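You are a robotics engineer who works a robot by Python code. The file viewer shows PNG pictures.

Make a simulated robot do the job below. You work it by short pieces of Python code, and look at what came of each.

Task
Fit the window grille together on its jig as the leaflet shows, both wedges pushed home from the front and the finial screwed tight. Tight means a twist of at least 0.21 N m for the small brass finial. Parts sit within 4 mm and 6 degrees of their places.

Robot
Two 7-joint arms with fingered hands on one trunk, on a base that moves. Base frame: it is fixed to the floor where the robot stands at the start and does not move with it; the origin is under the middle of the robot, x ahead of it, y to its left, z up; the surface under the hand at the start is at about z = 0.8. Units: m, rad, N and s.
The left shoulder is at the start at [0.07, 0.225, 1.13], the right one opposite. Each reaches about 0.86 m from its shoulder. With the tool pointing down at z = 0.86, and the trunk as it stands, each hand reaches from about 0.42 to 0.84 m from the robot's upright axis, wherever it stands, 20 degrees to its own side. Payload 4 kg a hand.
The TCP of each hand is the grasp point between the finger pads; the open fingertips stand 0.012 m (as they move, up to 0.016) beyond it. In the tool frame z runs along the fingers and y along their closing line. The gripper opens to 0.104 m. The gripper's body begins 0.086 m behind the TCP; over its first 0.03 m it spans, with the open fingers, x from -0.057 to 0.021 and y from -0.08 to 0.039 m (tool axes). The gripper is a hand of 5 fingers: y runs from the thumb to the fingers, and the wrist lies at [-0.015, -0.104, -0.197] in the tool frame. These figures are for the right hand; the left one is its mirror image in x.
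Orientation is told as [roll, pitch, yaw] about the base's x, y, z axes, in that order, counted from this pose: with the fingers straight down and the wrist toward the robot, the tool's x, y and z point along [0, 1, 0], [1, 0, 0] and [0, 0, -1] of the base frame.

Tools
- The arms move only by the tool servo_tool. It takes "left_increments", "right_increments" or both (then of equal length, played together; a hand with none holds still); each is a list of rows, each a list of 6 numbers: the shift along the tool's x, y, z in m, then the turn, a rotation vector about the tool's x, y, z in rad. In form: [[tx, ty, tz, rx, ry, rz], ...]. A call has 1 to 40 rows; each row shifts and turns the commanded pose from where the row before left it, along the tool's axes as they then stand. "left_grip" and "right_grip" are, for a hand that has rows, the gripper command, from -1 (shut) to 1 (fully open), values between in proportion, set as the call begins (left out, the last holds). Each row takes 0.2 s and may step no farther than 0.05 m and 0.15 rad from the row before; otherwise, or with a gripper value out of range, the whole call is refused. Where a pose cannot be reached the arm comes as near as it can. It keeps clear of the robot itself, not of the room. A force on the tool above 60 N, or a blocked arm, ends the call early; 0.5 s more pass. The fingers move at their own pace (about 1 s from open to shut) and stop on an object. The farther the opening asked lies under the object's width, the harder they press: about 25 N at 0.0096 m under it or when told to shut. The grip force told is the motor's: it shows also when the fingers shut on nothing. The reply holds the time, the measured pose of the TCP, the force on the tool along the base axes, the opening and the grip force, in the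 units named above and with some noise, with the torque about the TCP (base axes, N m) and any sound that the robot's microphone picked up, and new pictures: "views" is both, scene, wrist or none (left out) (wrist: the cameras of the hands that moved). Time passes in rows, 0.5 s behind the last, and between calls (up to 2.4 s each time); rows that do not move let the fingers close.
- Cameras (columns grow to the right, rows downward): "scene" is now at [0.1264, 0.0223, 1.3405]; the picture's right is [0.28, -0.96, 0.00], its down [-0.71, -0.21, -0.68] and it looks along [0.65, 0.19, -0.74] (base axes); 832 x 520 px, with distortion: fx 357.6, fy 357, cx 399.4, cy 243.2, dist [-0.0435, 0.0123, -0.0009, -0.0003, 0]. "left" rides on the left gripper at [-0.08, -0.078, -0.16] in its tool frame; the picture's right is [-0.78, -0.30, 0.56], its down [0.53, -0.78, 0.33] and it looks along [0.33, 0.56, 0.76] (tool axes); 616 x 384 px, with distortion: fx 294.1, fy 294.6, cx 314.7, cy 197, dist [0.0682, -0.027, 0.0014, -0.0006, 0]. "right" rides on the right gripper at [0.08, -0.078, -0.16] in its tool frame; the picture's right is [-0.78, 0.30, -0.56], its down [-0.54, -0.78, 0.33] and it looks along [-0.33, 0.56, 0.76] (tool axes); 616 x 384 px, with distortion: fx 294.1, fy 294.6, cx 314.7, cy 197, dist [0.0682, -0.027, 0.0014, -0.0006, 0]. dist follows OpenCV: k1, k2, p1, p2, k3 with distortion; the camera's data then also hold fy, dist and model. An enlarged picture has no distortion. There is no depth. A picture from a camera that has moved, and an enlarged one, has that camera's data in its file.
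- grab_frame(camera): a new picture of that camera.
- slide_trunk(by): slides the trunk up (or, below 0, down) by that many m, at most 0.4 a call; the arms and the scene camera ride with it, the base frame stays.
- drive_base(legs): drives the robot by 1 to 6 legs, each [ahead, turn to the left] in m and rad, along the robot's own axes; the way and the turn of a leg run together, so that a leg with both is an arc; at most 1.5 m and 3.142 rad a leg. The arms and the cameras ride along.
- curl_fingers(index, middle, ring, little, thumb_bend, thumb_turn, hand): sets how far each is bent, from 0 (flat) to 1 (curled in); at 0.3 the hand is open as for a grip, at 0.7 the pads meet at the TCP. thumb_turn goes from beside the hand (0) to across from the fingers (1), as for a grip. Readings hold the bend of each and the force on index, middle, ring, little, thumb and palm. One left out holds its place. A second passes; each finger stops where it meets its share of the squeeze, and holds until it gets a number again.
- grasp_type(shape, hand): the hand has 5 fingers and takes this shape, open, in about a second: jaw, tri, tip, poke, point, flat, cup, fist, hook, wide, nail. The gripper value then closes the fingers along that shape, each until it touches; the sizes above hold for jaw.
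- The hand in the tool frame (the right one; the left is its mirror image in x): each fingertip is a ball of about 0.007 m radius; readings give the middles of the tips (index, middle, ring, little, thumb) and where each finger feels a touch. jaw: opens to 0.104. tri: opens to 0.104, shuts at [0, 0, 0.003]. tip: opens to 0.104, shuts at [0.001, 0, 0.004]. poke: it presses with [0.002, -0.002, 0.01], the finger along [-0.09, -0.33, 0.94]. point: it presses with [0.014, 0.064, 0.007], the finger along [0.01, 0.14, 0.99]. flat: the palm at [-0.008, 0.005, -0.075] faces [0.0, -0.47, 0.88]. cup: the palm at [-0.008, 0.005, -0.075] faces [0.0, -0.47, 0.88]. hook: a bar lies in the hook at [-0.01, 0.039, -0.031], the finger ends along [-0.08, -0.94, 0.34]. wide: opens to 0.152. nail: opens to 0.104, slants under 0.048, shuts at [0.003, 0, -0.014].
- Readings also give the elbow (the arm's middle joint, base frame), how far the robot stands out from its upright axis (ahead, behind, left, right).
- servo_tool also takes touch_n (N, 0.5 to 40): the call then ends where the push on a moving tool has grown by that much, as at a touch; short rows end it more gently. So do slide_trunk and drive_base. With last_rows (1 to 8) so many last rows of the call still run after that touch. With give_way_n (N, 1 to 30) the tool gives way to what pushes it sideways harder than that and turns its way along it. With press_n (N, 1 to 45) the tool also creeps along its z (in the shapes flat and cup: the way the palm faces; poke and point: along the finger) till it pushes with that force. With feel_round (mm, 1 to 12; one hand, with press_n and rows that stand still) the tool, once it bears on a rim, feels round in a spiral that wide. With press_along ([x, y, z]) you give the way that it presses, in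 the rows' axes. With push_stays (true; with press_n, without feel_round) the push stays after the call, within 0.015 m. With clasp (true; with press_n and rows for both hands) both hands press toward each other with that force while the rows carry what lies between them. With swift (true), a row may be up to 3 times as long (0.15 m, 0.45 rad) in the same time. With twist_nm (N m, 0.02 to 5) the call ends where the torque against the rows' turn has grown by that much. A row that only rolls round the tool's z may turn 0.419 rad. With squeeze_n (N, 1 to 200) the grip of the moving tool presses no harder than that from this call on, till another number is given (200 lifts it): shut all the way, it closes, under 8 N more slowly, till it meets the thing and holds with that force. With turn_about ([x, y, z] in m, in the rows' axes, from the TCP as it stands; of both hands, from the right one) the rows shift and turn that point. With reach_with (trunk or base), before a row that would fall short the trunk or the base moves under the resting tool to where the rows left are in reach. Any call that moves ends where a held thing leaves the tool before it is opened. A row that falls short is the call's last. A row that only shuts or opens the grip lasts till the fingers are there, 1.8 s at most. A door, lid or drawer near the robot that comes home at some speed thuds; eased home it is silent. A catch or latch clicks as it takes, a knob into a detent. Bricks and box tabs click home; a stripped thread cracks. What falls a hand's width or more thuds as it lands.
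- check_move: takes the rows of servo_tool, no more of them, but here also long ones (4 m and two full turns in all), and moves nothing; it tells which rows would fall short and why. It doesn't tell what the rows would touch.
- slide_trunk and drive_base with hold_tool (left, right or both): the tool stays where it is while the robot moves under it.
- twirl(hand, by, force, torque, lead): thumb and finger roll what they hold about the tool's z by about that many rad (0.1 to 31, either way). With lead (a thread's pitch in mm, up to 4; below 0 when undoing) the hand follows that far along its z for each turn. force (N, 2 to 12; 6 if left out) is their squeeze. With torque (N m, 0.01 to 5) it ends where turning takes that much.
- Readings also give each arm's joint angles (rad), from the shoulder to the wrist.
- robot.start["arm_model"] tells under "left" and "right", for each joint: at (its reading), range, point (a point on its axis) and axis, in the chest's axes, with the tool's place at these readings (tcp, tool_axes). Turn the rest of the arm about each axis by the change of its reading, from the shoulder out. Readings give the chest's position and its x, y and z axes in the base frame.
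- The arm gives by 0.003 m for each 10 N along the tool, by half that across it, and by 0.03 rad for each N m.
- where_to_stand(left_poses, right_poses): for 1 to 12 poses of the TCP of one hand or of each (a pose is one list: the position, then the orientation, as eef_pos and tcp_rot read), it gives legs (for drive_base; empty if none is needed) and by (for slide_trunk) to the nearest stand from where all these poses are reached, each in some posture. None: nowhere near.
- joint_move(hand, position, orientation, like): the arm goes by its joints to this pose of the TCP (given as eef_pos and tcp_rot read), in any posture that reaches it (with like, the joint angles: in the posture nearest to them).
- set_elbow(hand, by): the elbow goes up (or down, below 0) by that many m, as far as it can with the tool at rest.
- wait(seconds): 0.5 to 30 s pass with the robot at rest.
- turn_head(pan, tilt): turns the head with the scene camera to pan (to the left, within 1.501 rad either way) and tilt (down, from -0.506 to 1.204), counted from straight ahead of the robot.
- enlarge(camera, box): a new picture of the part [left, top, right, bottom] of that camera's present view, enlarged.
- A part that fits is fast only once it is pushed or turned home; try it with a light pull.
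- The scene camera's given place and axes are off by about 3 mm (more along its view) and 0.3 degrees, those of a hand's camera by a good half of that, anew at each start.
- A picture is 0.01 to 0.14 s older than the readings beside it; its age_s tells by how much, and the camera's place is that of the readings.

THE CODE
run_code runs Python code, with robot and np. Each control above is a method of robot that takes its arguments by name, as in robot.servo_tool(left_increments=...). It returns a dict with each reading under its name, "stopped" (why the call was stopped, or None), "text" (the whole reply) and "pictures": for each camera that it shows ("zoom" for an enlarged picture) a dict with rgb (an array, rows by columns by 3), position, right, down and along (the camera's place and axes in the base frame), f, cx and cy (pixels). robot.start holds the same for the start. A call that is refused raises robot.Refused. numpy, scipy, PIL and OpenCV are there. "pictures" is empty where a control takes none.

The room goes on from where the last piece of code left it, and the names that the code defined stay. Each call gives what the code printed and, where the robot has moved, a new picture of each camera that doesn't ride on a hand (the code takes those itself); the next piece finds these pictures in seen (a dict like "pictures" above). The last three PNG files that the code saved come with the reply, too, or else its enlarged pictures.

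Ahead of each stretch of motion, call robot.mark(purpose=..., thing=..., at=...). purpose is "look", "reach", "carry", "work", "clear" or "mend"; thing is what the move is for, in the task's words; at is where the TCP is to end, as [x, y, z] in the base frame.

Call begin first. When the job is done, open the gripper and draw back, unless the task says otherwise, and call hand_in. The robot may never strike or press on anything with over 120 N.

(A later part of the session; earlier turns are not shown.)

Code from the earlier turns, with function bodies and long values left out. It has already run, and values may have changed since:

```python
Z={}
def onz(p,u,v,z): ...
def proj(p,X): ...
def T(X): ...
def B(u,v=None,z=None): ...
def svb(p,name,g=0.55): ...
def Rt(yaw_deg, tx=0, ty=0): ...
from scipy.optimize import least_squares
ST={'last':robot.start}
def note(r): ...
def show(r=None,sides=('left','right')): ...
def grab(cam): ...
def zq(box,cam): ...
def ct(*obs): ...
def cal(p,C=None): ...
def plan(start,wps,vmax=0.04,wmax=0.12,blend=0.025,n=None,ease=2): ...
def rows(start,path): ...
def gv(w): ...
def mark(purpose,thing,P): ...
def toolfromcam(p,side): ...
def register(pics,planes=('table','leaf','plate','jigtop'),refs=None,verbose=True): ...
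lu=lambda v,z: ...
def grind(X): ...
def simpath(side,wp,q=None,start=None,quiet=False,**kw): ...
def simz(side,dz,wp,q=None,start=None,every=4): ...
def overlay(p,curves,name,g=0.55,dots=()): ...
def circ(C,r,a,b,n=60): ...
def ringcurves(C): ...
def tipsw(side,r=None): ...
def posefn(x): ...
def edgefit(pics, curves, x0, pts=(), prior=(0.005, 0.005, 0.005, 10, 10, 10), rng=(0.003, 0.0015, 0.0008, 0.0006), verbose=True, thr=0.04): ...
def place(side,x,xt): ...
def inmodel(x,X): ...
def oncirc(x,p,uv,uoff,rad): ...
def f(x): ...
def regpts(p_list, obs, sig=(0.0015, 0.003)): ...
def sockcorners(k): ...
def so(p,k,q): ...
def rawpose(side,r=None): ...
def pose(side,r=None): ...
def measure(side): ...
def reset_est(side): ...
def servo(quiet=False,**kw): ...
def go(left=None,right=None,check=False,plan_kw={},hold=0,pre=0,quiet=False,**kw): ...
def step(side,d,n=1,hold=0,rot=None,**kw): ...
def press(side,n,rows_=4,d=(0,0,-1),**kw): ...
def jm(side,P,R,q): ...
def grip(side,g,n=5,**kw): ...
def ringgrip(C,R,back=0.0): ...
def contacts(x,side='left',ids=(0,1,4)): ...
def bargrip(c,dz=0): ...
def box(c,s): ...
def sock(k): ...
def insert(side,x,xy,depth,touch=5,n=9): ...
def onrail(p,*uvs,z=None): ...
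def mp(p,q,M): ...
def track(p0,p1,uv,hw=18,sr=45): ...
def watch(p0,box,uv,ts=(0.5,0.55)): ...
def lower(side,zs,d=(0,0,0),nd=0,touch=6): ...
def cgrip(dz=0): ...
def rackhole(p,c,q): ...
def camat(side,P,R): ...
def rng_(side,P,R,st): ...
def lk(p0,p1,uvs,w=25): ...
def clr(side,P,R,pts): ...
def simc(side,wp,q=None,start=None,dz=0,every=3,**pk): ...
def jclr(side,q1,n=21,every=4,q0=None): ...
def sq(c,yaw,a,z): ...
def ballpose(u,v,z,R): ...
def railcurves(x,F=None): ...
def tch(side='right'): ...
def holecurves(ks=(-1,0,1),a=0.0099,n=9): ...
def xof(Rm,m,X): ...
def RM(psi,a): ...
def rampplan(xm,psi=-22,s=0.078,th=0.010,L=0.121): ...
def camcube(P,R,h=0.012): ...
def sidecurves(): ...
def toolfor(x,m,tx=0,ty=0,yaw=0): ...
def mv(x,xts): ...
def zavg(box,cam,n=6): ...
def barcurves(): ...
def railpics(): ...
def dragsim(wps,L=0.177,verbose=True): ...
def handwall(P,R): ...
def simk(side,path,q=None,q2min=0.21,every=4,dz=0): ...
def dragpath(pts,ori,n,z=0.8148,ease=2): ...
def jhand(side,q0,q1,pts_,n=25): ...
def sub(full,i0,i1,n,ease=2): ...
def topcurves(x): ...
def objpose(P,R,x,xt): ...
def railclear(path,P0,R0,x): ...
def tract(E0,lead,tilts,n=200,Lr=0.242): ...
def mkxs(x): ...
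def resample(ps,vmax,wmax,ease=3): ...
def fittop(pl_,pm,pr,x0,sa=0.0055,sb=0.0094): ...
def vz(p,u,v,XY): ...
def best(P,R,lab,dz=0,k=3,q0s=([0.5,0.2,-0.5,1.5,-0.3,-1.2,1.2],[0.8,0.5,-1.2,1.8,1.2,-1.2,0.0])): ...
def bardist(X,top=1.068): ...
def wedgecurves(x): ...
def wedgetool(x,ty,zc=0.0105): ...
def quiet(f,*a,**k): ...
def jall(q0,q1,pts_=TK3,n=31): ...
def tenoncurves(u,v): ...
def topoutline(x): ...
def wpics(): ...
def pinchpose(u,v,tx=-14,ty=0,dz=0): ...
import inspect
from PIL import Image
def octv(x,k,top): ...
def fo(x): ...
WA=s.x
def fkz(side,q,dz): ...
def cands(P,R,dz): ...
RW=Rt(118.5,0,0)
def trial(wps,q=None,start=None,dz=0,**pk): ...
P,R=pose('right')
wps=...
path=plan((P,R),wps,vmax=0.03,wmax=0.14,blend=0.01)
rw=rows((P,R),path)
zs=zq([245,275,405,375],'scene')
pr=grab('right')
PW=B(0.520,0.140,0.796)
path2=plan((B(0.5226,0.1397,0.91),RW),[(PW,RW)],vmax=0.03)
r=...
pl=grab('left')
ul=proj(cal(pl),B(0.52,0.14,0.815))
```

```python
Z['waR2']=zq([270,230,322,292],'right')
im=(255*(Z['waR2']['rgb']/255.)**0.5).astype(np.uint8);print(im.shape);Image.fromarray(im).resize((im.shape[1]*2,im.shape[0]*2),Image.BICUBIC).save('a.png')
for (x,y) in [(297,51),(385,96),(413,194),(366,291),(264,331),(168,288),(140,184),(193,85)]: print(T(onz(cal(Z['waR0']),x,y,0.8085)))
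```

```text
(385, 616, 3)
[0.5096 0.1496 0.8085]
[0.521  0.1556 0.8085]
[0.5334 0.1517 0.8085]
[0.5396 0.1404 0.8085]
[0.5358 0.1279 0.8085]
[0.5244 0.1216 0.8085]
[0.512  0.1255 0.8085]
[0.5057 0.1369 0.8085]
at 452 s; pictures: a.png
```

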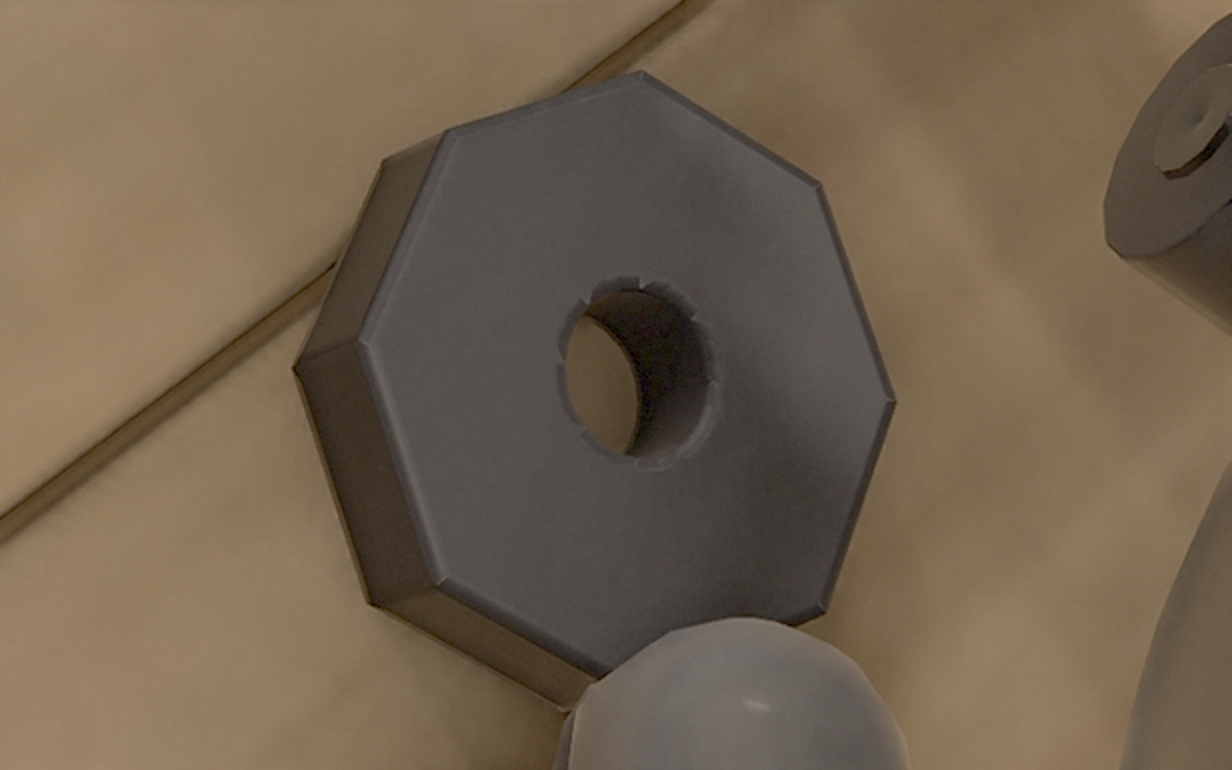

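```python
o2=[(3,1,640,71),(2,1,820,183),(1,1,896,403),(0,1,827,610),(6,1,438,580),(5,1,359,343),(4,1,445,131),(4,0,383,162),(5,0,293,369),(6,0,370,603),(7,0,565,712)]
o0=[(3,1,297,51),(2,1,385,96),(1,1,413,194),(0,1,366,291),(7,1,264,331),(6,1,168,288),(5,1,140,184),(4,1,193,85),(4,0,179,93),(5,0,125,190),(6,0,154,292),(7,0,252,335)]
def f0(x): return np.concatenate([proj(cal(Z['waR0']),octv(x,k,t))-[a-0.5,b-0.5] for k,t,a,b in o0])
s0=least_squares(f0,WA[:5],x_scale=[1e-3,1e-3,1,1e-3,1e-3]);print(s0.x.round(4),np.abs(s0.fun).max())
def f2(x): return np.concatenate([proj(cal(Z['waR2']),octv(x,k,t))-[a/2-0.5,b/2-0.5] for k,t,a,b in o2])
s2=least_squares(f2,WA[:5],x_scale=[1e-3,1e-3,1,1e-3,1e-3]);print(s2.x.round(4),np.abs(s2.fun).max())
Pc,Rc_=toolfromcam(Z['waR2']) if len(inspect.signature(toolfromcam).parameters)==1 else toolfromcam(Z['waR2'],'right')
print('tool by picture',T(Pc),'est',T(pose('right')[0]))
print('washer in tool',Rc_.T@(B(s2.x[0],s2.x[1],0.805)-Pc))
tw=Pc+np.array(ST['last']['right_fingertips'])@Rc_.T
a=overlay(Z['waR1'],[np.array([octv(s2.x,k,t) for k in range(9)]) for t in (0,1)],None,dots=[(tw[0],0.007),(tw[4],0.007)])
Image.fromarray(a).resize((1232,770),Image.BICUBIC).save('a.png')
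```

```text
[0.5226 0.1388 5.935  0.017  0.0067] 2.5938509878101286
[0.5202 0.1372 6.0699 0.0169 0.0078] 2.322177392419178
tool by picture [0.5189 0.1392 0.8213] est [0.5199 0.1397 0.8219]
washer in tool [-0.0002 -0.0023  0.0163]
at 452 s; pictures: a.png
```

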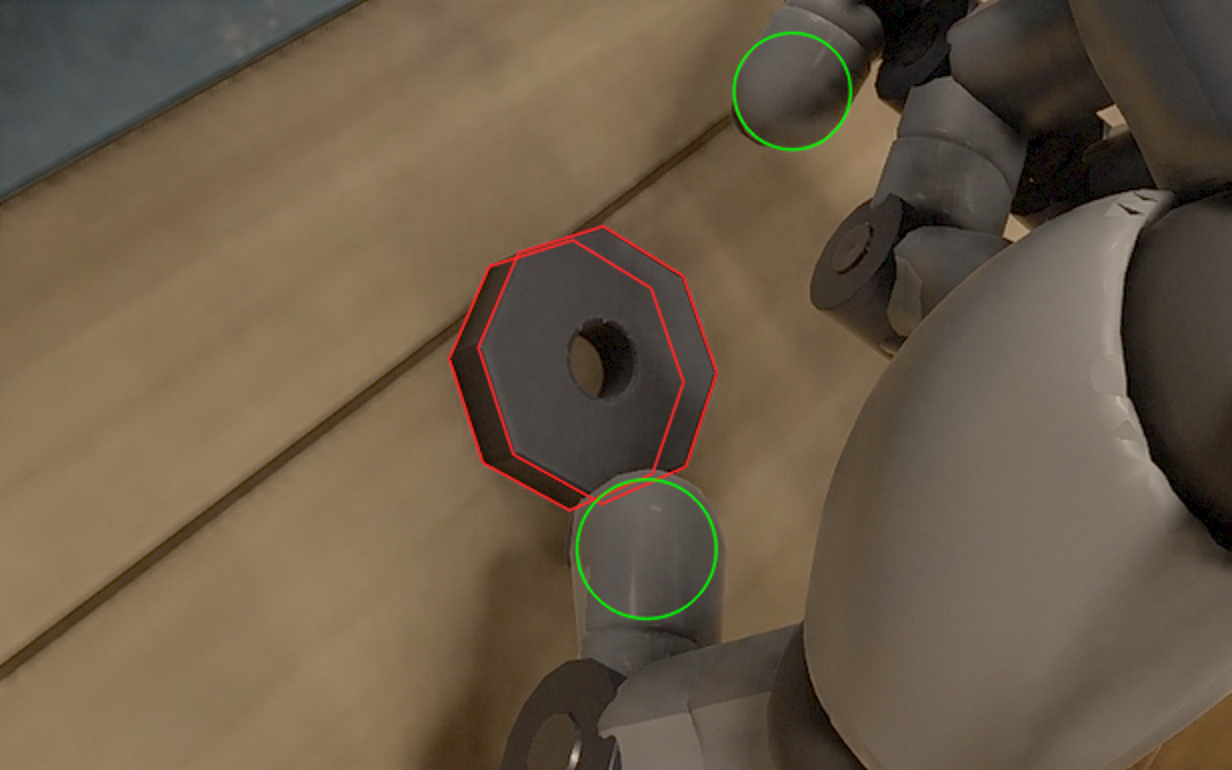

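```python
P,R=pose('right')
Pg=P+R@np.array([-0.0014,-0.0018,0]);Pg[2]=0.7995
r=go(right=[(Pg,RW)],plan_kw=dict(vmax=0.012,ease=1),touch_n=4)
r=press('right',3,rows_=5);tch()
Z['waR3']=zq([270,190,370,310],'right');svb(Z['waR3'],'a.png')
```

```text
t 452.9 stopped None chest [0.03, 0.0086, 1.3239]
  right T [0.523  0.1397 0.7986] yaw,ru,rv [118.73   0.29   0.17] F [0.  0.9 0. ] M [-0.05 -0.02 -0.01] w 0.0418 gf 0.0 elb [ 0.438 -0.172  1.147]
    q [0.998, 0.22, -1.639, 0.894, 1.962, -0.859, -1.442] ff [0.0, 0.1, 0.0, 0.1, 0.0, 0.0]
  > right joints allow a turn about the tool's z of: [0.349, -0.524]
    est right [0.5222 0.1391 0.7991]
t 454.4 stopped None chest [0.0297, 0.0085, 1.324]
  right T [0.5224 0.1393 0.7935] yaw,ru,rv [118.79   0.23   0.17] F [0.3 0.3 1.3] M [ 0.06  0.06 -0.04] w 0.0424 gf 0.1 elb [ 0.435 -0.169  1.144]
    q [0.988, 0.208, -1.63, 0.864, 1.963, -0.864, -1.464] ff [2.1, 0.0, 0.1, 0.0, 0.0, 0.1]
  > right joints allow a turn about the tool's z of: [0.524, -0.524]
    est right [0.5219 0.1396 0.7932]
   tips [[0.0009, 0.0282, -0.0141], [-0.0094, -0.0039, -0.0471], [-0.0254, -0.007, -0.0557], [0.0007, -0.0292, -0.0148]] 
   touch [[0.0046, 0.0246, -0.0071], None, None, None, None]
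at 454 s; pictures: scene, a.png
```

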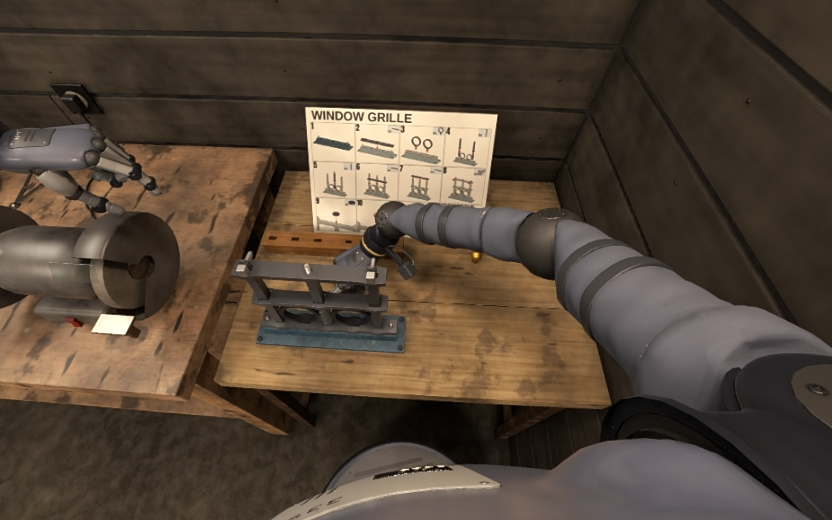

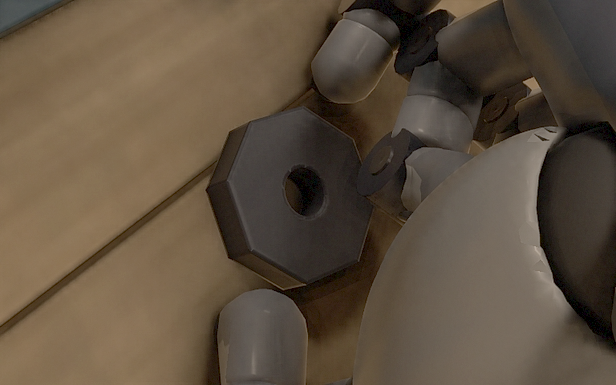

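```python
r=press('right',3,rows_=3,right_grip=-1,squeeze_n=5);tch()
Z['waR4']=zq([270,190,370,310],'right');svb(Z['waR4'],'a.png')
```

```text
t 455.5 stopped None chest [0.0297, 0.0084, 1.3239]
  right T [0.5223 0.1386 0.7934] yaw,ru,rv [118.79   0.23   0.29] F [-0.3  0.5  0.6] M [-0.    0.02  0.01] w 0.028 gf 4.9 elb [ 0.434 -0.169  1.142]
    q [0.986, 0.209, -1.63, 0.864, 1.963, -0.864, -1.464] ff [3.1, 0.1, 0.0, 0.0, 2.3, 0.0]
  > right joints allow a turn about the tool's z of: [0.524, -0.524]
    est right [0.5221 0.1389 0.7935]
   tips [[0.0022, 0.0198, -0.0143], [-0.0081, -0.0038, -0.048], [-0.0254, -0.007, -0.0557], [0.0019, -0.0238, -0.0151]] 
   touch [[0.0046, 0.015, -0.011], None, None, None, [0.0019, -0.0174, -0.0144]]
at 455 s; pictures: scene, a.png
```

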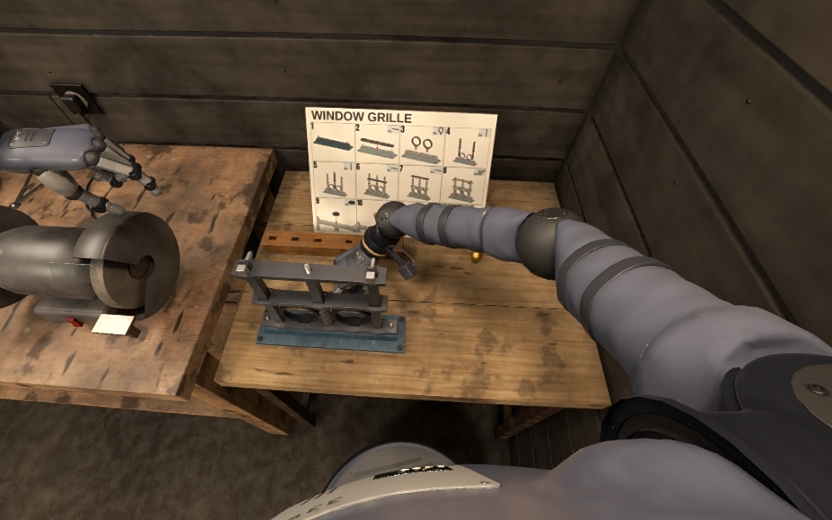

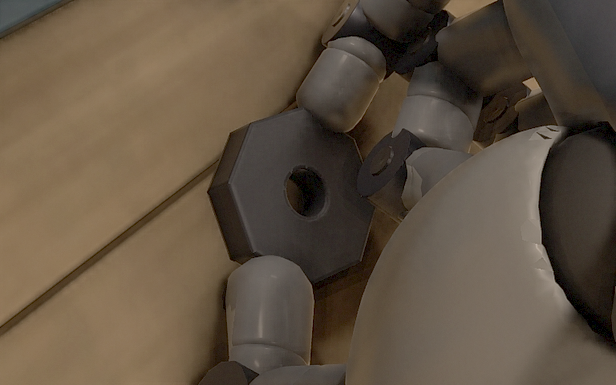

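```python
r=press('right',4,rows_=4);tch()
```

```text
t 456.6 stopped None chest [0.0298, 0.0083, 1.3239]
  right T [0.5227 0.1388 0.7935] yaw,ru,rv [118.74   0.23   0.06] F [2.3 0.4 2.7] M [0.07 0.07 0.02] w 0.0262 gf 5.1 elb [ 0.437 -0.168  1.145]
    q [0.986, 0.211, -1.628, 0.866, 1.963, -0.862, -1.466] ff [7.9, 0.0, 0.1, 0.1, 5.9, 0.0]
  > right joints allow a turn about the tool's z of: [0.524, -0.524]
    est right [0.5227 0.1389 0.7931]
   tips [[0.0022, 0.0201, -0.0138], [-0.0074, -0.0028, -0.0572], [-0.0252, -0.0065, -0.063], [0.0022, -0.022, -0.0151]] 
   touch [[0.0026, 0.0154, -0.0107], None, None, None, [0.0009, -0.0159, -0.0126]]
at 457 s; pictures: scene
```

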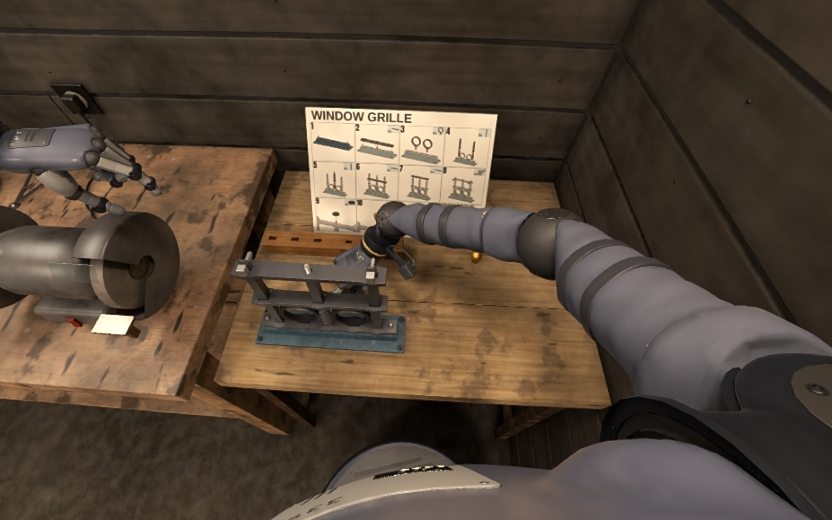

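```python
mark('carry','washer',B(0.4282,0.178,1.045))
r=servo(right_increments=[[0,0,-z,0,0,0] for z in (0.004,0.008,0.008,0.008,0.008)]);tch()
Z['waR5']=zq([275,215,345,290],'right');im=(255*(Z['waR5']['rgb']/255.)**0.5).astype(np.uint8);Image.fromarray(im).resize((1232,770),Image.BICUBIC).save('a.png')
```

```text
t 458.0 stopped None chest [0.03, 0.0085, 1.3239]
  right T [0.5222 0.1381 0.826 ] yaw,ru,rv [118.73   0.23   0.17] F [ 0.6 -0.4 -0.8] M [-0.01 -0.01 -0.02] w 0.0255 gf 5.4 elb [ 0.445 -0.185  1.164]
    q [1.044, 0.274, -1.635, 1.014, 1.923, -0.866, -1.347] ff [5.4, 0.1, 0.1, 0.0, 5.4, 0.0]
  > right joints allow a turn about the tool's z of: [0.349, -0.698]
    est right [0.5227 0.1388 0.8277]
   tips [[0.0019, 0.0206, -0.0131], [-0.0074, -0.0028, -0.0572], [-0.0247, -0.0051, -0.064], [0.0022, -0.022, -0.0151]] 
   touch [[0.0027, 0.0154, -0.0134], None, None, None, [0.0007, -0.0147, -0.0118]]
at 458 s; pictures: scene, a.png
```

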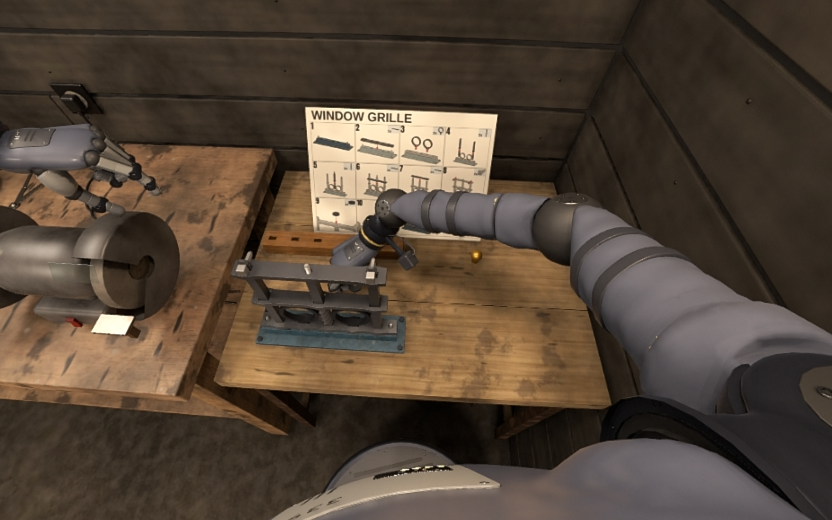

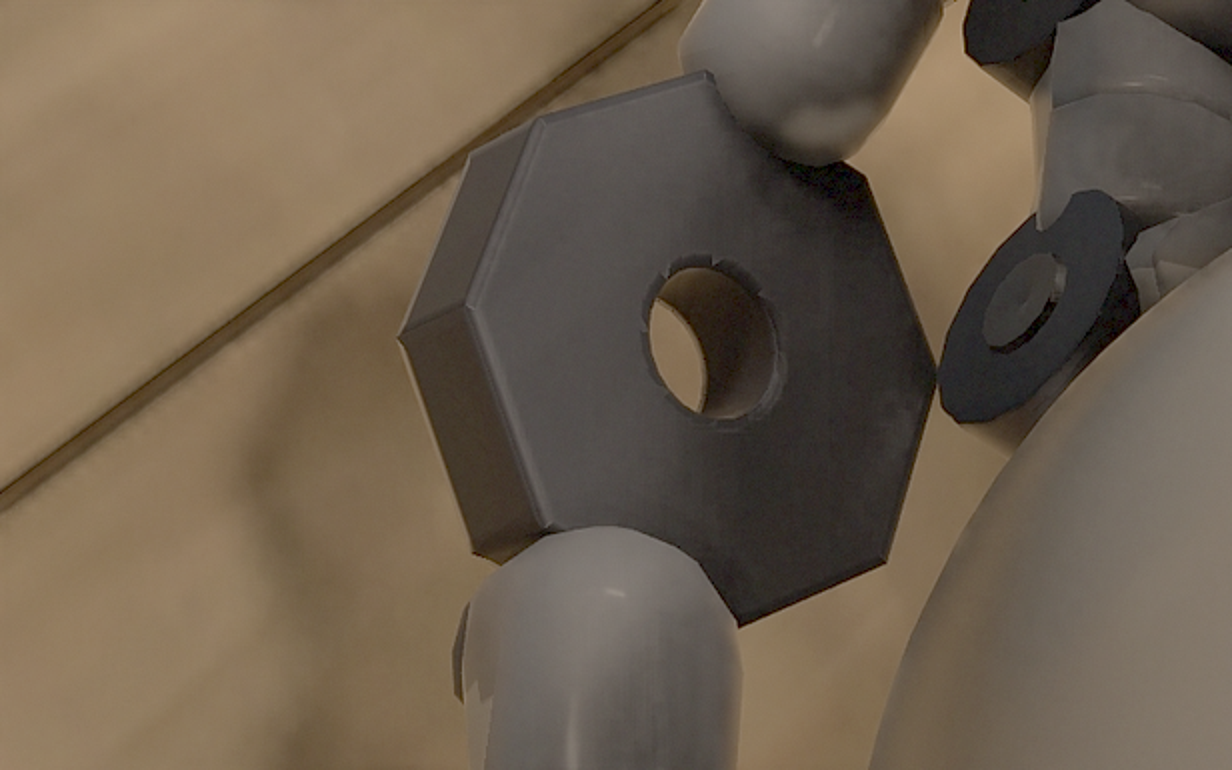

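```python
WR,WHt=0.0169,0.0078
def wm(k,t): a=np.radians(45*k);return np.array([WR*np.cos(a),WR*np.sin(a),(t-0.5)*WHt])
def fitw(p,obs,x0,sc=2):
    pc=cal(p)
    def f(x):
        F_=posefn(x);return np.concatenate([proj(pc,F_(wm(k,t)))-[a/sc-0.5,b/sc-0.5] for k,t,a,b in obs])
    s=least_squares(f,x0,x_scale=[1e-3]*3+[1]*3);Pc,Rc_=toolfromcam(p,'right')
    F_=posefn(s.x);c=F_([0,0,0]);ax=F_([0,0,1])-c;vx=F_([1,0,0])-c
    print('table pose',s.x.round(4),'maxres',np.abs(s.fun).max().round(2))
    ct_=Rc_.T@(c-Pc);at=Rc_.T@ax;vt=Rc_.T@vx
    print(' in tool: c',ct_.round(4),'axis',at.round(3),'tilt deg',np.degrees(np.arcsin(at[:2])).round(1),'vertex dir',np.degrees(np.arctan2(vt[0],vt[1])).round(1))
    return s.x,ct_,at,vt
o5=[(3,1,708,70),(2,1,866,176),(1,1,937,375),(0,1,887,563),(7,1,739,628),(6,1,549,529),(5,1,466,306),(4,1,535,119),(4,0,469,154),(5,0,398,338),(6,0,473,553)]
xw,cT,aT,vT=fitw(Z['waR5'],o5,[0.521,0.138,0.839,0,0,6])
_=fitw(Z['waR2'],o2,[0.521,0.138,0.805,0,0,6])
ims=[(255*(Z[k]['rgb']/255.)**0.7).astype(np.uint8) for k in('studR','studS','studL')]
for im,n in zip(ims,'abc'): Image.fromarray(im).save(n+'.png')
```

```text
table pose [ 0.5227  0.1373  0.8396 -2.1737 -1.6488  5.6024] maxres 4.46
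 in tool: c [ 0.002  -0.0011 -0.0122] axis [ 0.01   0.043 -0.999] tilt deg [0.6 2.5] vertex dir -112.9
table pose [ 0.5203  0.1374  0.8047 -0.3333 -0.9188  5.7526] maxres 1.37
 in tool: c [-0.0004 -0.0022  0.0166] axis [ 0.015  0.008 -1.   ] tilt deg [0.8 0.4] vertex dir -113.0
at 458 s; pictures: a.png, b.png, c.png
```

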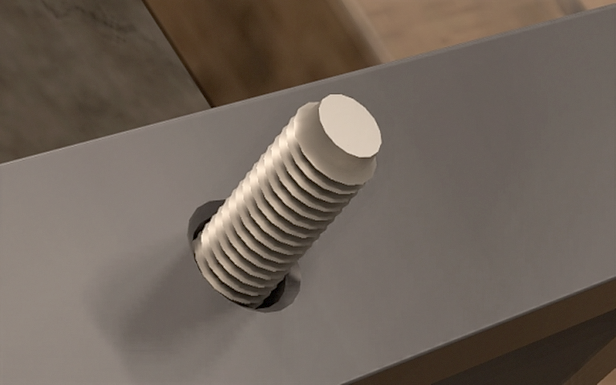

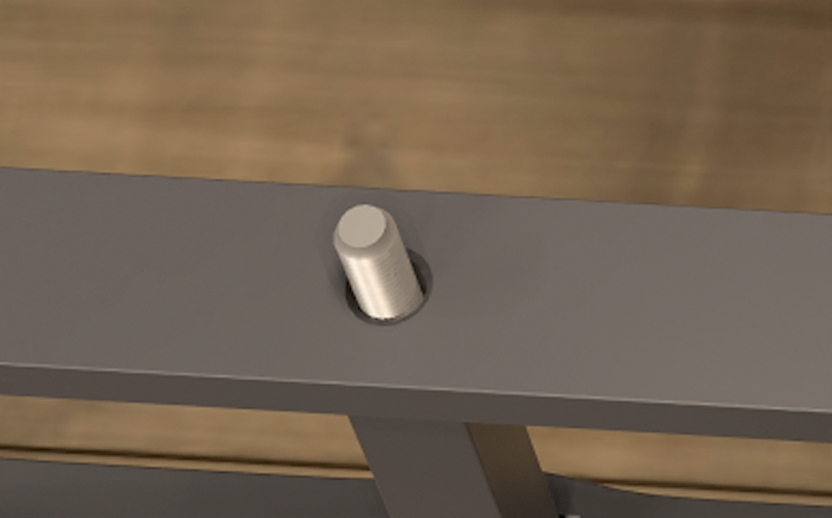

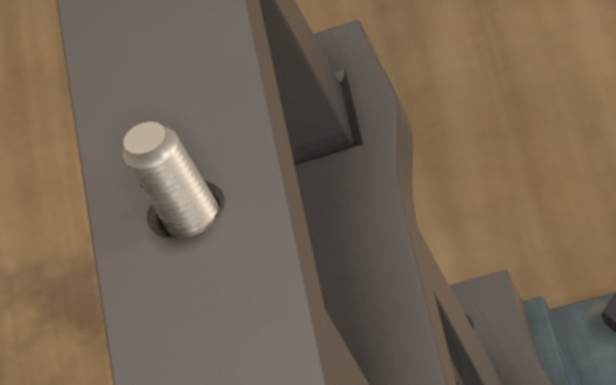

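```python
print(ct((Z['studR'],350,126),(Z['studS'],361,225),(Z['studL'],145,137)))
for k,a,b in(('studR',350,126),('studS',361,225),('studL',145,137)): print(k,T(onz(cal(Z[k]),a,b,1.064)))
for lab,P_,yaws in (('washer',B(0.4282,0.178,1.04),(68,113)),('finial',B(0.625,-0.1348,0.83),(-30,0,30,60,90)),('screw',B(0.4282,0.178,1.09),(0,30,60,90,120))):
  for dz in (0,0.06,0.12):
    for yaw in yaws:
        oo=cands(P_,Rt(yaw),dz)
        if oo: 
            sc,m,q,e,d=oo[0];print(lab,dz,yaw,'sc %.2f m %.2f'%(sc,m),q.round(2),e.round(2),np.round(d,3))
        else: print(lab,dz,yaw,'none')
```

```text
(array([0.4281, 0.1795, 1.0635]), array([1.14, 0.78, 1.26]))
studR [0.429  0.1801 1.064 ]
studS [0.4283 0.1787 1.064 ]
studL [0.4267 0.1803 1.064 ]
washer 0 68 sc 1.06 m 0.46 [ 0.66  0.21 -0.91  2.02  0.58 -1.55  0.28] [ 0.38 -0.19  1.07] [0.134 0.032 0.09  0.105]
washer 0 113 sc 1.08 m 0.74 [ 1.01  0.35 -1.15  1.77  1.36 -1.26 -0.46] [ 0.45 -0.21  1.16] [0.127 0.032 0.114 0.081]
washer 0.06 68 sc 1.06 m 0.56 [ 0.59  0.26 -0.98  1.95  0.52 -1.38  0.26] [ 0.36 -0.21  1.12] [0.134 0.032 0.105 0.084]
washer 0.06 113 sc 1.08 m 0.77 [ 0.97  0.37 -1.26  1.7   1.33 -1.12 -0.53] [ 0.44 -0.22  1.21] [0.127 0.032 0.125 0.074]
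washer 0.12 68 sc 1.06 m 0.67 [ 0.53  0.29 -1.05  1.85  0.47 -1.21  0.25] [ 0.35 -0.22  1.17] [0.134 0.032 0.118 0.07 ]
washer 0.12 113 sc 1.08 m 0.77 [ 0.95  0.37 -1.4   1.6   1.35 -0.97 -0.61] [ 0.44 -0.22  1.26] [0.127 0.032 0.132 0.074]
finial 0 -30 sc 2.54 m 0.54 [ 0.16  0.14 -0.13  1.57 -0.36 -1.33  0.97] [ 0.24 -0.22  1.  ] [0.146 0.132 0.128 0.076]
finial 0 0 sc 2.52 m 0.51 [ 0.09  0.11  0.06  1.63 -0.05 -1.1   0.26] [ 0.22 -0.22  1.  ] [0.122 0.178 0.172 0.076]
finial 0 30 sc 2.55 m 0.51 [ 0.13  0.11  0.22  1.56  0.38 -1.14 -0.51] [ 0.23 -0.22  1.  ] [0.153 0.229 0.206 0.077]
finial 0 60 sc 2.61 m 0.54 [ 0.27  0.14  0.32  1.38  0.62 -1.38 -1.12] [ 0.28 -0.22  1.01] [0.212 0.242 0.211 0.078]
finial 0 90 sc 2.02 m 0.40 [ 0.43  0.23  0.24  1.11  0.74 -1.6  -1.58] [ 0.33 -0.23  1.04] [0.272 0.246 0.214 0.065]
finial 0.06 -30 sc 2.63 m 0.53 [ 0.16  0.12 -0.14  1.37 -0.41 -1.15  1.06] [ 0.24 -0.21  1.06] [0.146 0.132 0.128 0.082]
finial 0.06 0 sc 2.53 m 0.51 [ 0.09  0.11  0.04  1.44 -0.07 -0.91  0.29] [ 0.22 -0.22  1.06] [0.122 0.178 0.172 0.076]
finial 0.06 30 sc 2.56 m 0.51 [ 0.14  0.11  0.21  1.37  0.41 -0.96 -0.58] [ 0.23 -0.22  1.06] [0.153 0.229 0.206 0.077]
finial 0.06 60 sc 2.64 m 0.53 [ 0.28  0.13  0.33  1.17  0.64 -1.23 -1.25] [ 0.28 -0.21  1.08] [0.212 0.242 0.209 0.082]
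finial 0.06 90 sc 2.69 m 0.54 [ 0.48  0.18  0.33  0.86  0.65 -1.47 -1.76] [ 0.34 -0.21  1.11] [0.272 0.246 0.204 0.081]
finial 0.12 -30 sc 2.64 m 0.53 [ 0.21  0.13 -0.19  1.12 -0.45 -0.98  1.19] [ 0.26 -0.21  1.13] [0.146 0.132 0.127 0.086]
finial 0.12 0 sc 2.54 m 0.51 [ 0.13  0.11  0.02  1.19 -0.1  -0.7   0.34] [ 0.23 -0.21  1.12] [0.122 0.178 0.172 0.081]
finial 0.12 30 sc 2.56 m 0.51 [ 0.18  0.11  0.2   1.12  0.48 -0.77 -0.69] [ 0.25 -0.21  1.13] [0.153 0.229 0.205 0.081]
finial 0.12 60 sc 2.64 m 0.56 [ 0.34  0.15  0.3   0.88  0.72 -1.04 -1.4 ] [ 0.3  -0.21  1.14] [0.212 0.242 0.216 0.079]
finial 0.12 90 sc 1.73 m 0.35 [ 0.93  0.13  2.21  0.38 -1.13 -1.14 -2.31] [ 0.42 -0.18  1.24] [0.272 0.246 0.221 0.093]
screw 0 0 sc 2.05 m 0.41 [ 1.82  0.01 -1.89  1.94  1.17 -1.58  2.25] [ 0.47 -0.09  1.4 ] [0.187 0.081 0.198 0.203]
screw 0 30 sc 2.21 m 0.44 [ 2.07  0.06 -2.12  2.07  1.07 -1.04  1.98] [ 0.45 -0.12  1.47] [0.196 0.081 0.191 0.177]
screw 0 60 sc 2.18 m 0.44 [ 1.99  0.25 -2.11  2.08  0.99 -0.74  1.41] [ 0.47 -0.18  1.45] [0.186 0.081 0.179 0.118]
screw 0 90 sc 2.70 m 0.56 [ 0.96  0.32 -1.01  1.95  1.07 -1.41  0.06] [ 0.44 -0.21  1.15] [0.181 0.081 0.139 0.088]
screw 0 120 sc 2.72 m 0.65 [ 1.12  0.33 -1.12  1.74  1.51 -1.35 -0.54] [ 0.46 -0.2   1.19] [0.173 0.082 0.151 0.094]
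screw 0.06 0 sc 1.95 m 0.39 [ 1.67 -0.01 -1.96  1.9   1.02 -1.58  2.29] [ 0.47 -0.08  1.41] [0.187 0.081 0.198 0.211]
screw 0.06 30 sc 2.42 m 0.48 [ 1.76  0.11 -2.06  2.03  0.84 -1.21  1.94] [ 0.48 -0.12  1.44] [0.196 0.081 0.191 0.169]
screw 0.06 60 sc 2.39 m 0.48 [ 1.75  0.28 -2.07  2.04  0.79 -0.83  1.4 ] [ 0.49 -0.18  1.43] [0.186 0.081 0.179 0.116]
screw 0.06 90 sc 2.70 m 0.60 [ 0.75  0.28 -0.94  1.91  0.91 -1.4  -0.09] [ 0.4  -0.21  1.16] [0.181 0.081 0.141 0.088]
screw 0.06 120 sc 2.72 m 0.75 [ 1.06  0.35 -1.23  1.7   1.47 -1.23 -0.61] [ 0.46 -0.21  1.24] [0.173 0.082 0.166 0.084]
screw 0.12 0 sc 1.98 m 0.40 [ 1.48 -0.01 -1.99  1.82  0.85 -1.59  2.27] [ 0.47 -0.08  1.41] [0.187 0.081 0.198 0.209]
screw 0.12 30 sc 2.70 m 0.55 [ 1.22  0.24 -1.76  1.95  0.51 -1.45  1.6 ] [ 0.47 -0.17  1.33] [0.196 0.081 0.184 0.125]
screw 0.12 60 sc 2.70 m 0.56 [ 0.52  0.22 -0.96  1.96  0.37 -1.42  0.36] [ 0.34 -0.2   1.17] [0.186 0.081 0.149 0.091]
screw 0.12 90 sc 2.70 m 0.63 [ 0.56  0.23 -0.86  1.84  0.78 -1.37 -0.25] [ 0.35 -0.2   1.18] [0.181 0.081 0.147 0.091]
screw 0.12 120 sc 2.72 m 0.74 [ 0.95  0.34 -1.25  1.63  1.4  -1.17 -0.71] [ 0.44 -0.21  1.26] [0.173 0.082 0.172 0.083]
at 458 s; pictures: none, as the robot has not moved
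```

```python
pc=cal(Z['waR5']);F_=posefn(xw)
print([ (k,t,(proj(pc,F_(wm(k,t)))-[a/2-0.5,b/2-0.5]).round(1).tolist()) for k,t,a,b in o5])
xw,cT,aT,vT=fitw(Z['waR5'],[o for o in o5 if o[:2] not in((7,1),)],xw)
STUD=np.array([0.4281,0.1793,1.064])
RWp=Rt(113.4,-1.8,0)
cT=np.array([0.0018,-0.0010,-0.012])
def washpose(gap,du=0,dv=0,R=None):
    R=RWp if R is None else R
    return B(STUD[0]+du,STUD[1]+dv,STUD[2]+gap+WHt/2)-R@cT,R
Ph,_=washpose(0.008)
P,R=pose('right')
wps=[(B(0.522,0.140,0.99),R),(B(0.495,0.152,1.072),RWp),(Ph+B(np.array([0.006,-0.002,0.010])),RWp),(Ph,RWp)]
path=plan((P,R),wps,vmax=0.028,wmax=0.1,blend=0.015)
q1=simk('right',path,every=3)
WP=np.array([[x,y,z] for x in(-0.017,0.02) for y in (-0.03,0.03) for z in(-0.007,)])
print([round(float(min(bardist(p+r_@k) for k in WP)),3) for i,(p,r_) in enumerate(path)])
```

```text
[(3, 1, [-2.7, 0.1]), (2, 1, [-1.4, 0.1]), (1, 1, [1.5, -1.1]), (0, 1, [1.8, -0.6]), (7, 1, [-4.5, 2.7]), (6, 1, [-0.2, -1.0]), (5, 1, [1.2, -0.6]), (4, 1, [1.8, -1.4]), (4, 0, [0.5, 0.5]), (5, 0, [0.6, 0.5]), (6, 0, [1.3, 0.7])]
table pose [ 0.5227  0.1374  0.8394 -1.4678 -1.0395  5.6231] maxres 2.04
 in tool: c [ 0.002 -0.001 -0.012] axis [ 0.006  0.027 -1.   ] tilt deg [0.3 1.6] vertex dir -112.9
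   [0.523 0.139 0.837] cam 0.035 wrist 0.059 fore 0.074 wall 0.103 m 0.69 j2 elb [ 0.45 -0.19  1.17] [ 1.06  0.29 -1.64]
   [0.522 0.139 0.909] cam 0.044 wrist 0.059 fore 0.102 wall 0.081 m 0.78 j2 elb [ 0.47 -0.21  1.21] [ 1.19  0.38 -1.65]
   [0.52  0.141 0.991] cam 0.095 wrist 0.066 fore 0.147 wall 0.064 m 0.84 j2 elb [ 0.48 -0.23  1.25] [ 1.33  0.44 -1.63]
   [0.494 0.153 1.064] cam 0.147 wrist 0.090 fore 0.182 wall 0.051 m 0.88 j2 elb [ 0.49 -0.24  1.29] [ 1.45  0.48 -1.61]
   [0.435 0.179 1.068] cam 0.149 wrist 0.061 fore 0.160 wall 0.070 m 0.75 j4 elb [ 0.49 -0.23  1.3 ] [ 1.49  0.43 -1.67]
   [0.429 0.181 1.064] cam 0.146 wrist 0.056 fore 0.155 wall 0.072 m 0.74 j4 elb [ 0.49 -0.22  1.3 ] [ 1.49  0.42 -1.68]
 min cam,wrist,fore,wall,margin,handwall [0.035 0.056 0.074 0.051 0.692 0.498] n 14 q [ 1.49  0.42 -1.68  1.77  1.76 -0.82 -0.47]
[0.046, 0.046, 0.046, 0.046, 0.046, 0.045, 0.043, 0.037, 0.029, 0.032, 0.017, 0.015, 0.023, 0.024]
at 458 s; pictures: none, as the robot has not moved
```

```python
RWp=Rt(113.4,-1.3,0);Ph,_=washpose(0.008)
mark('carry','washer',washpose(-0.018)[0])
wps=[(B(0.522,0.140,0.99),R),(B(0.495,0.152,1.072),RWp),(Ph+B(np.array([0.006,-0.002,0.010])),RWp),(Ph,RWp)]
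r=go(right=wps,plan_kw=dict(vmax=0.026,wmax=0.1,blend=0.015,ease=3),hold=2);tch()
def wpics2(tag):
    Z['wR'+tag]=zq([265,215,345,295],'right')
    ps=grab('scene');u=proj(cal(ps),B(*STUD));Z['wS'+tag]=zq([int(u[0]-30),int(u[1]-22),int(u[0]+30),int(u[1]+16)],'scene')
    pl=grab('left');u=proj(cal(pl),B(*STUD));Z['wL'+tag]=zq([int(u[0]-34),int(u[1]-24),int(u[0]+34),int(u[1]+18)],'left')
    im=(255*(Z['wR'+tag]['rgb']/255.)**0.55).astype(np.uint8);Image.fromarray(im).resize((1232,770),Image.BICUBIC).save('a.png')
    svb(Z['wS'+tag],'b.png',0.7);svb(Z['wL'+tag],'c.png')
wpics2('6')
```

```text
t 461.7 stopped None chest [0.0295, 0.0077, 1.3257]
  right T [0.4287 0.1797 1.0634] yaw,ru,rv [113.41  -0.06  -1.32] F [ 0.6 -0.5 -1. ] M [-0.03  0.02 -0.02] w 0.026 gf 5.0 elb [ 0.486 -0.224  1.299]
    q [1.496, 0.414, -1.688, 1.77, 1.752, -0.819, -0.459] ff [6.0, 0.1, 0.0, 0.1, 6.0, 0.0]
  > right joints allow a turn about the tool's z of: [2.967, -2.793]
    est right [0.4287 0.1802 1.0634]
   tips [[0.0016, 0.0195, -0.0138], [-0.0074, -0.0028, -0.0572], [-0.0247, -0.0051, -0.064], [0.0022, -0.022, -0.0151]] 
   touch [[-0.0001, 0.0141, -0.012], None, None, None, [0.0011, -0.0157, -0.0127]]
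at 462 s; pictures: scene, a.png, b.png, c.png
```

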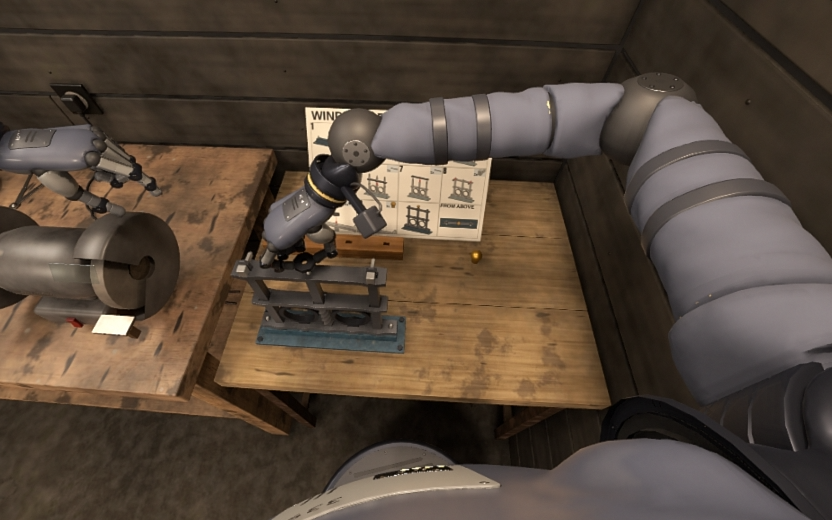

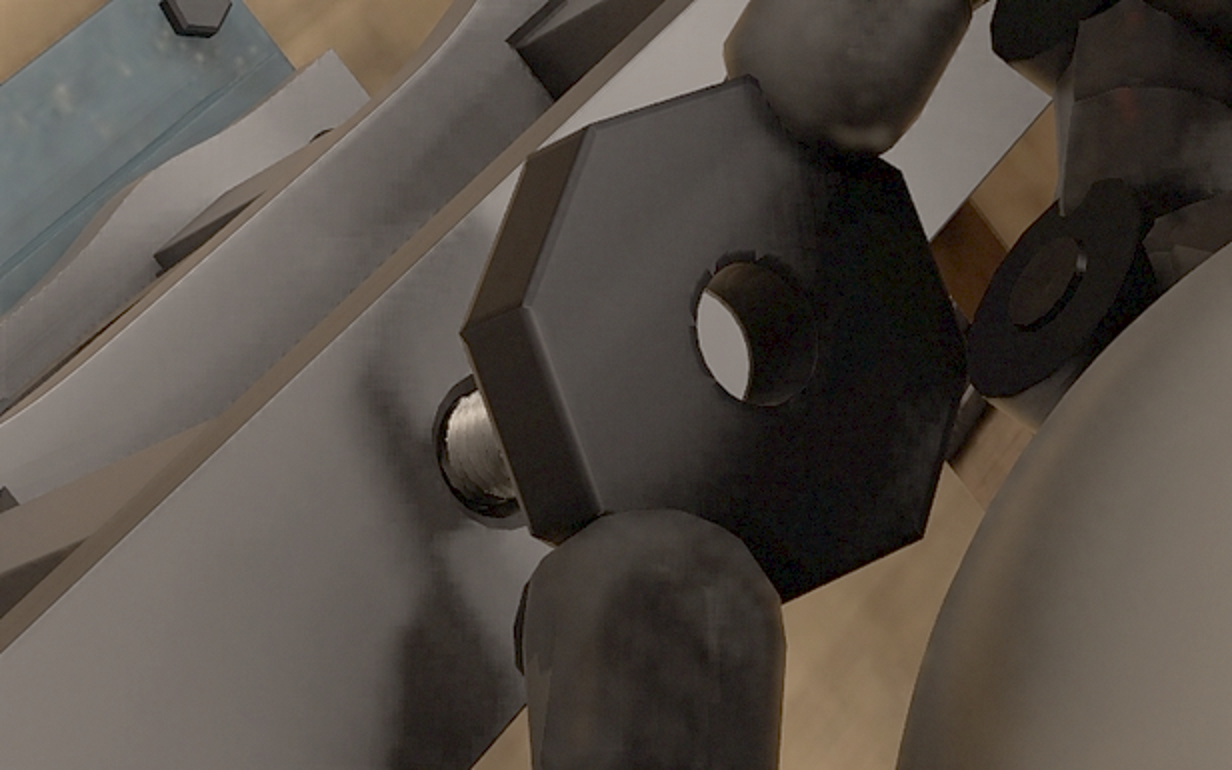

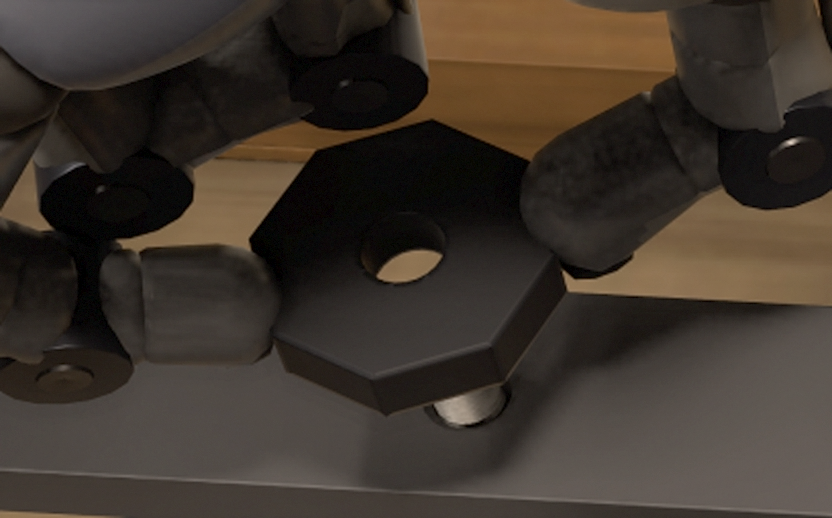

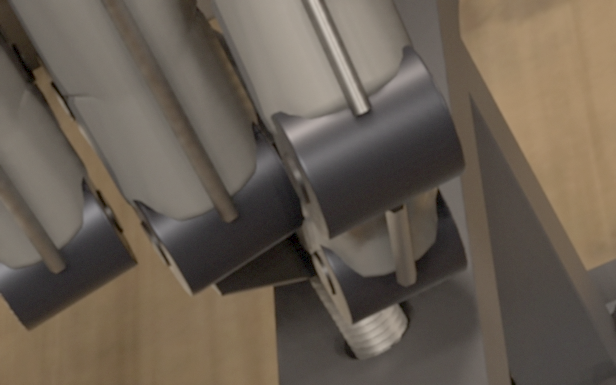

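```python
o6=[(3,1,749,75),(2,1,900,170),(1,1,967,358),(0,1,922,538),(6,1,604,513),(5,1,524,305),(4,1,585,127),(4,0,526,157),(5,0,460,334),(6,0,533,535)]
x6,c6,a6,v6=fitw(Z['wR6'],o6,[0.428,0.179,1.076,0,0,0])
oS=[(0,1,433,120),(1,1,316,151),(2,1,250,243),(4,1,373,377),(5,1,491,344),(4,0,385,414),(5,0,503,380),(6,0,567,290),(3,0,284,372)]
pcS=cal(Z['wS6'])
def fS(x):
    F_=posefn([x[0],x[1],x6[2],x[2],x[3],x[4]]);return np.concatenate([proj(pcS,F_(wm(k,t)))-[a-0.5,b-0.5] for k,t,a,b in oS])
sS=least_squares(fS,[0.428,0.179,0,0,0],x_scale=[1e-3]*2+[1]*3);print('scene',sS.x.round(4),np.abs(sS.fun).max())
def cir(u,v,z,r): a=np.linspace(0,2*np.pi,41);return np.array([B(u+r*np.cos(t),v+r*np.sin(t),z) for t in a])
def studc(u,v): return [cir(u,v,1.046,0.004),cir(u,v,1.046,0.0055),cir(u,v,1.064,0.003)]
a=overlay(Z['wR6'],studc(*STUD[:2]),None);Image.fromarray(a[120:330,180:430]).resize((1000,840),Image.BICUBIC).save('a.png')
b=overlay(Z['wS6'],studc(*STUD[:2]),None);Image.fromarray(b[300:460,380:560]).resize((900,800),Image.BICUBIC).save('b.png')
c=overlay(Z['studR'],studc(*STUD[:2]),None);d=overlay(Z['studS'],studc(*STUD[:2]),None)
Image.fromarray(np.hstack([c[60:340,150:420],d[120:400,260:520]])).resize((1325,700),Image.BICUBIC).save('c.png')
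```

```text
table pose [ 0.428   0.1777  1.075   0.7213 -0.3974  1.5521] maxres 2.6
 in tool: c [ 0.0016 -0.0016 -0.0119] axis [ 0.009  0.014 -1.   ] tilt deg [0.5 0.8] vertex dir -111.8
scene [0.4268 0.1787 1.1021 0.5974 1.6626] 3.166425058626004
at 462 s; pictures: a.png, b.png, c.png
```

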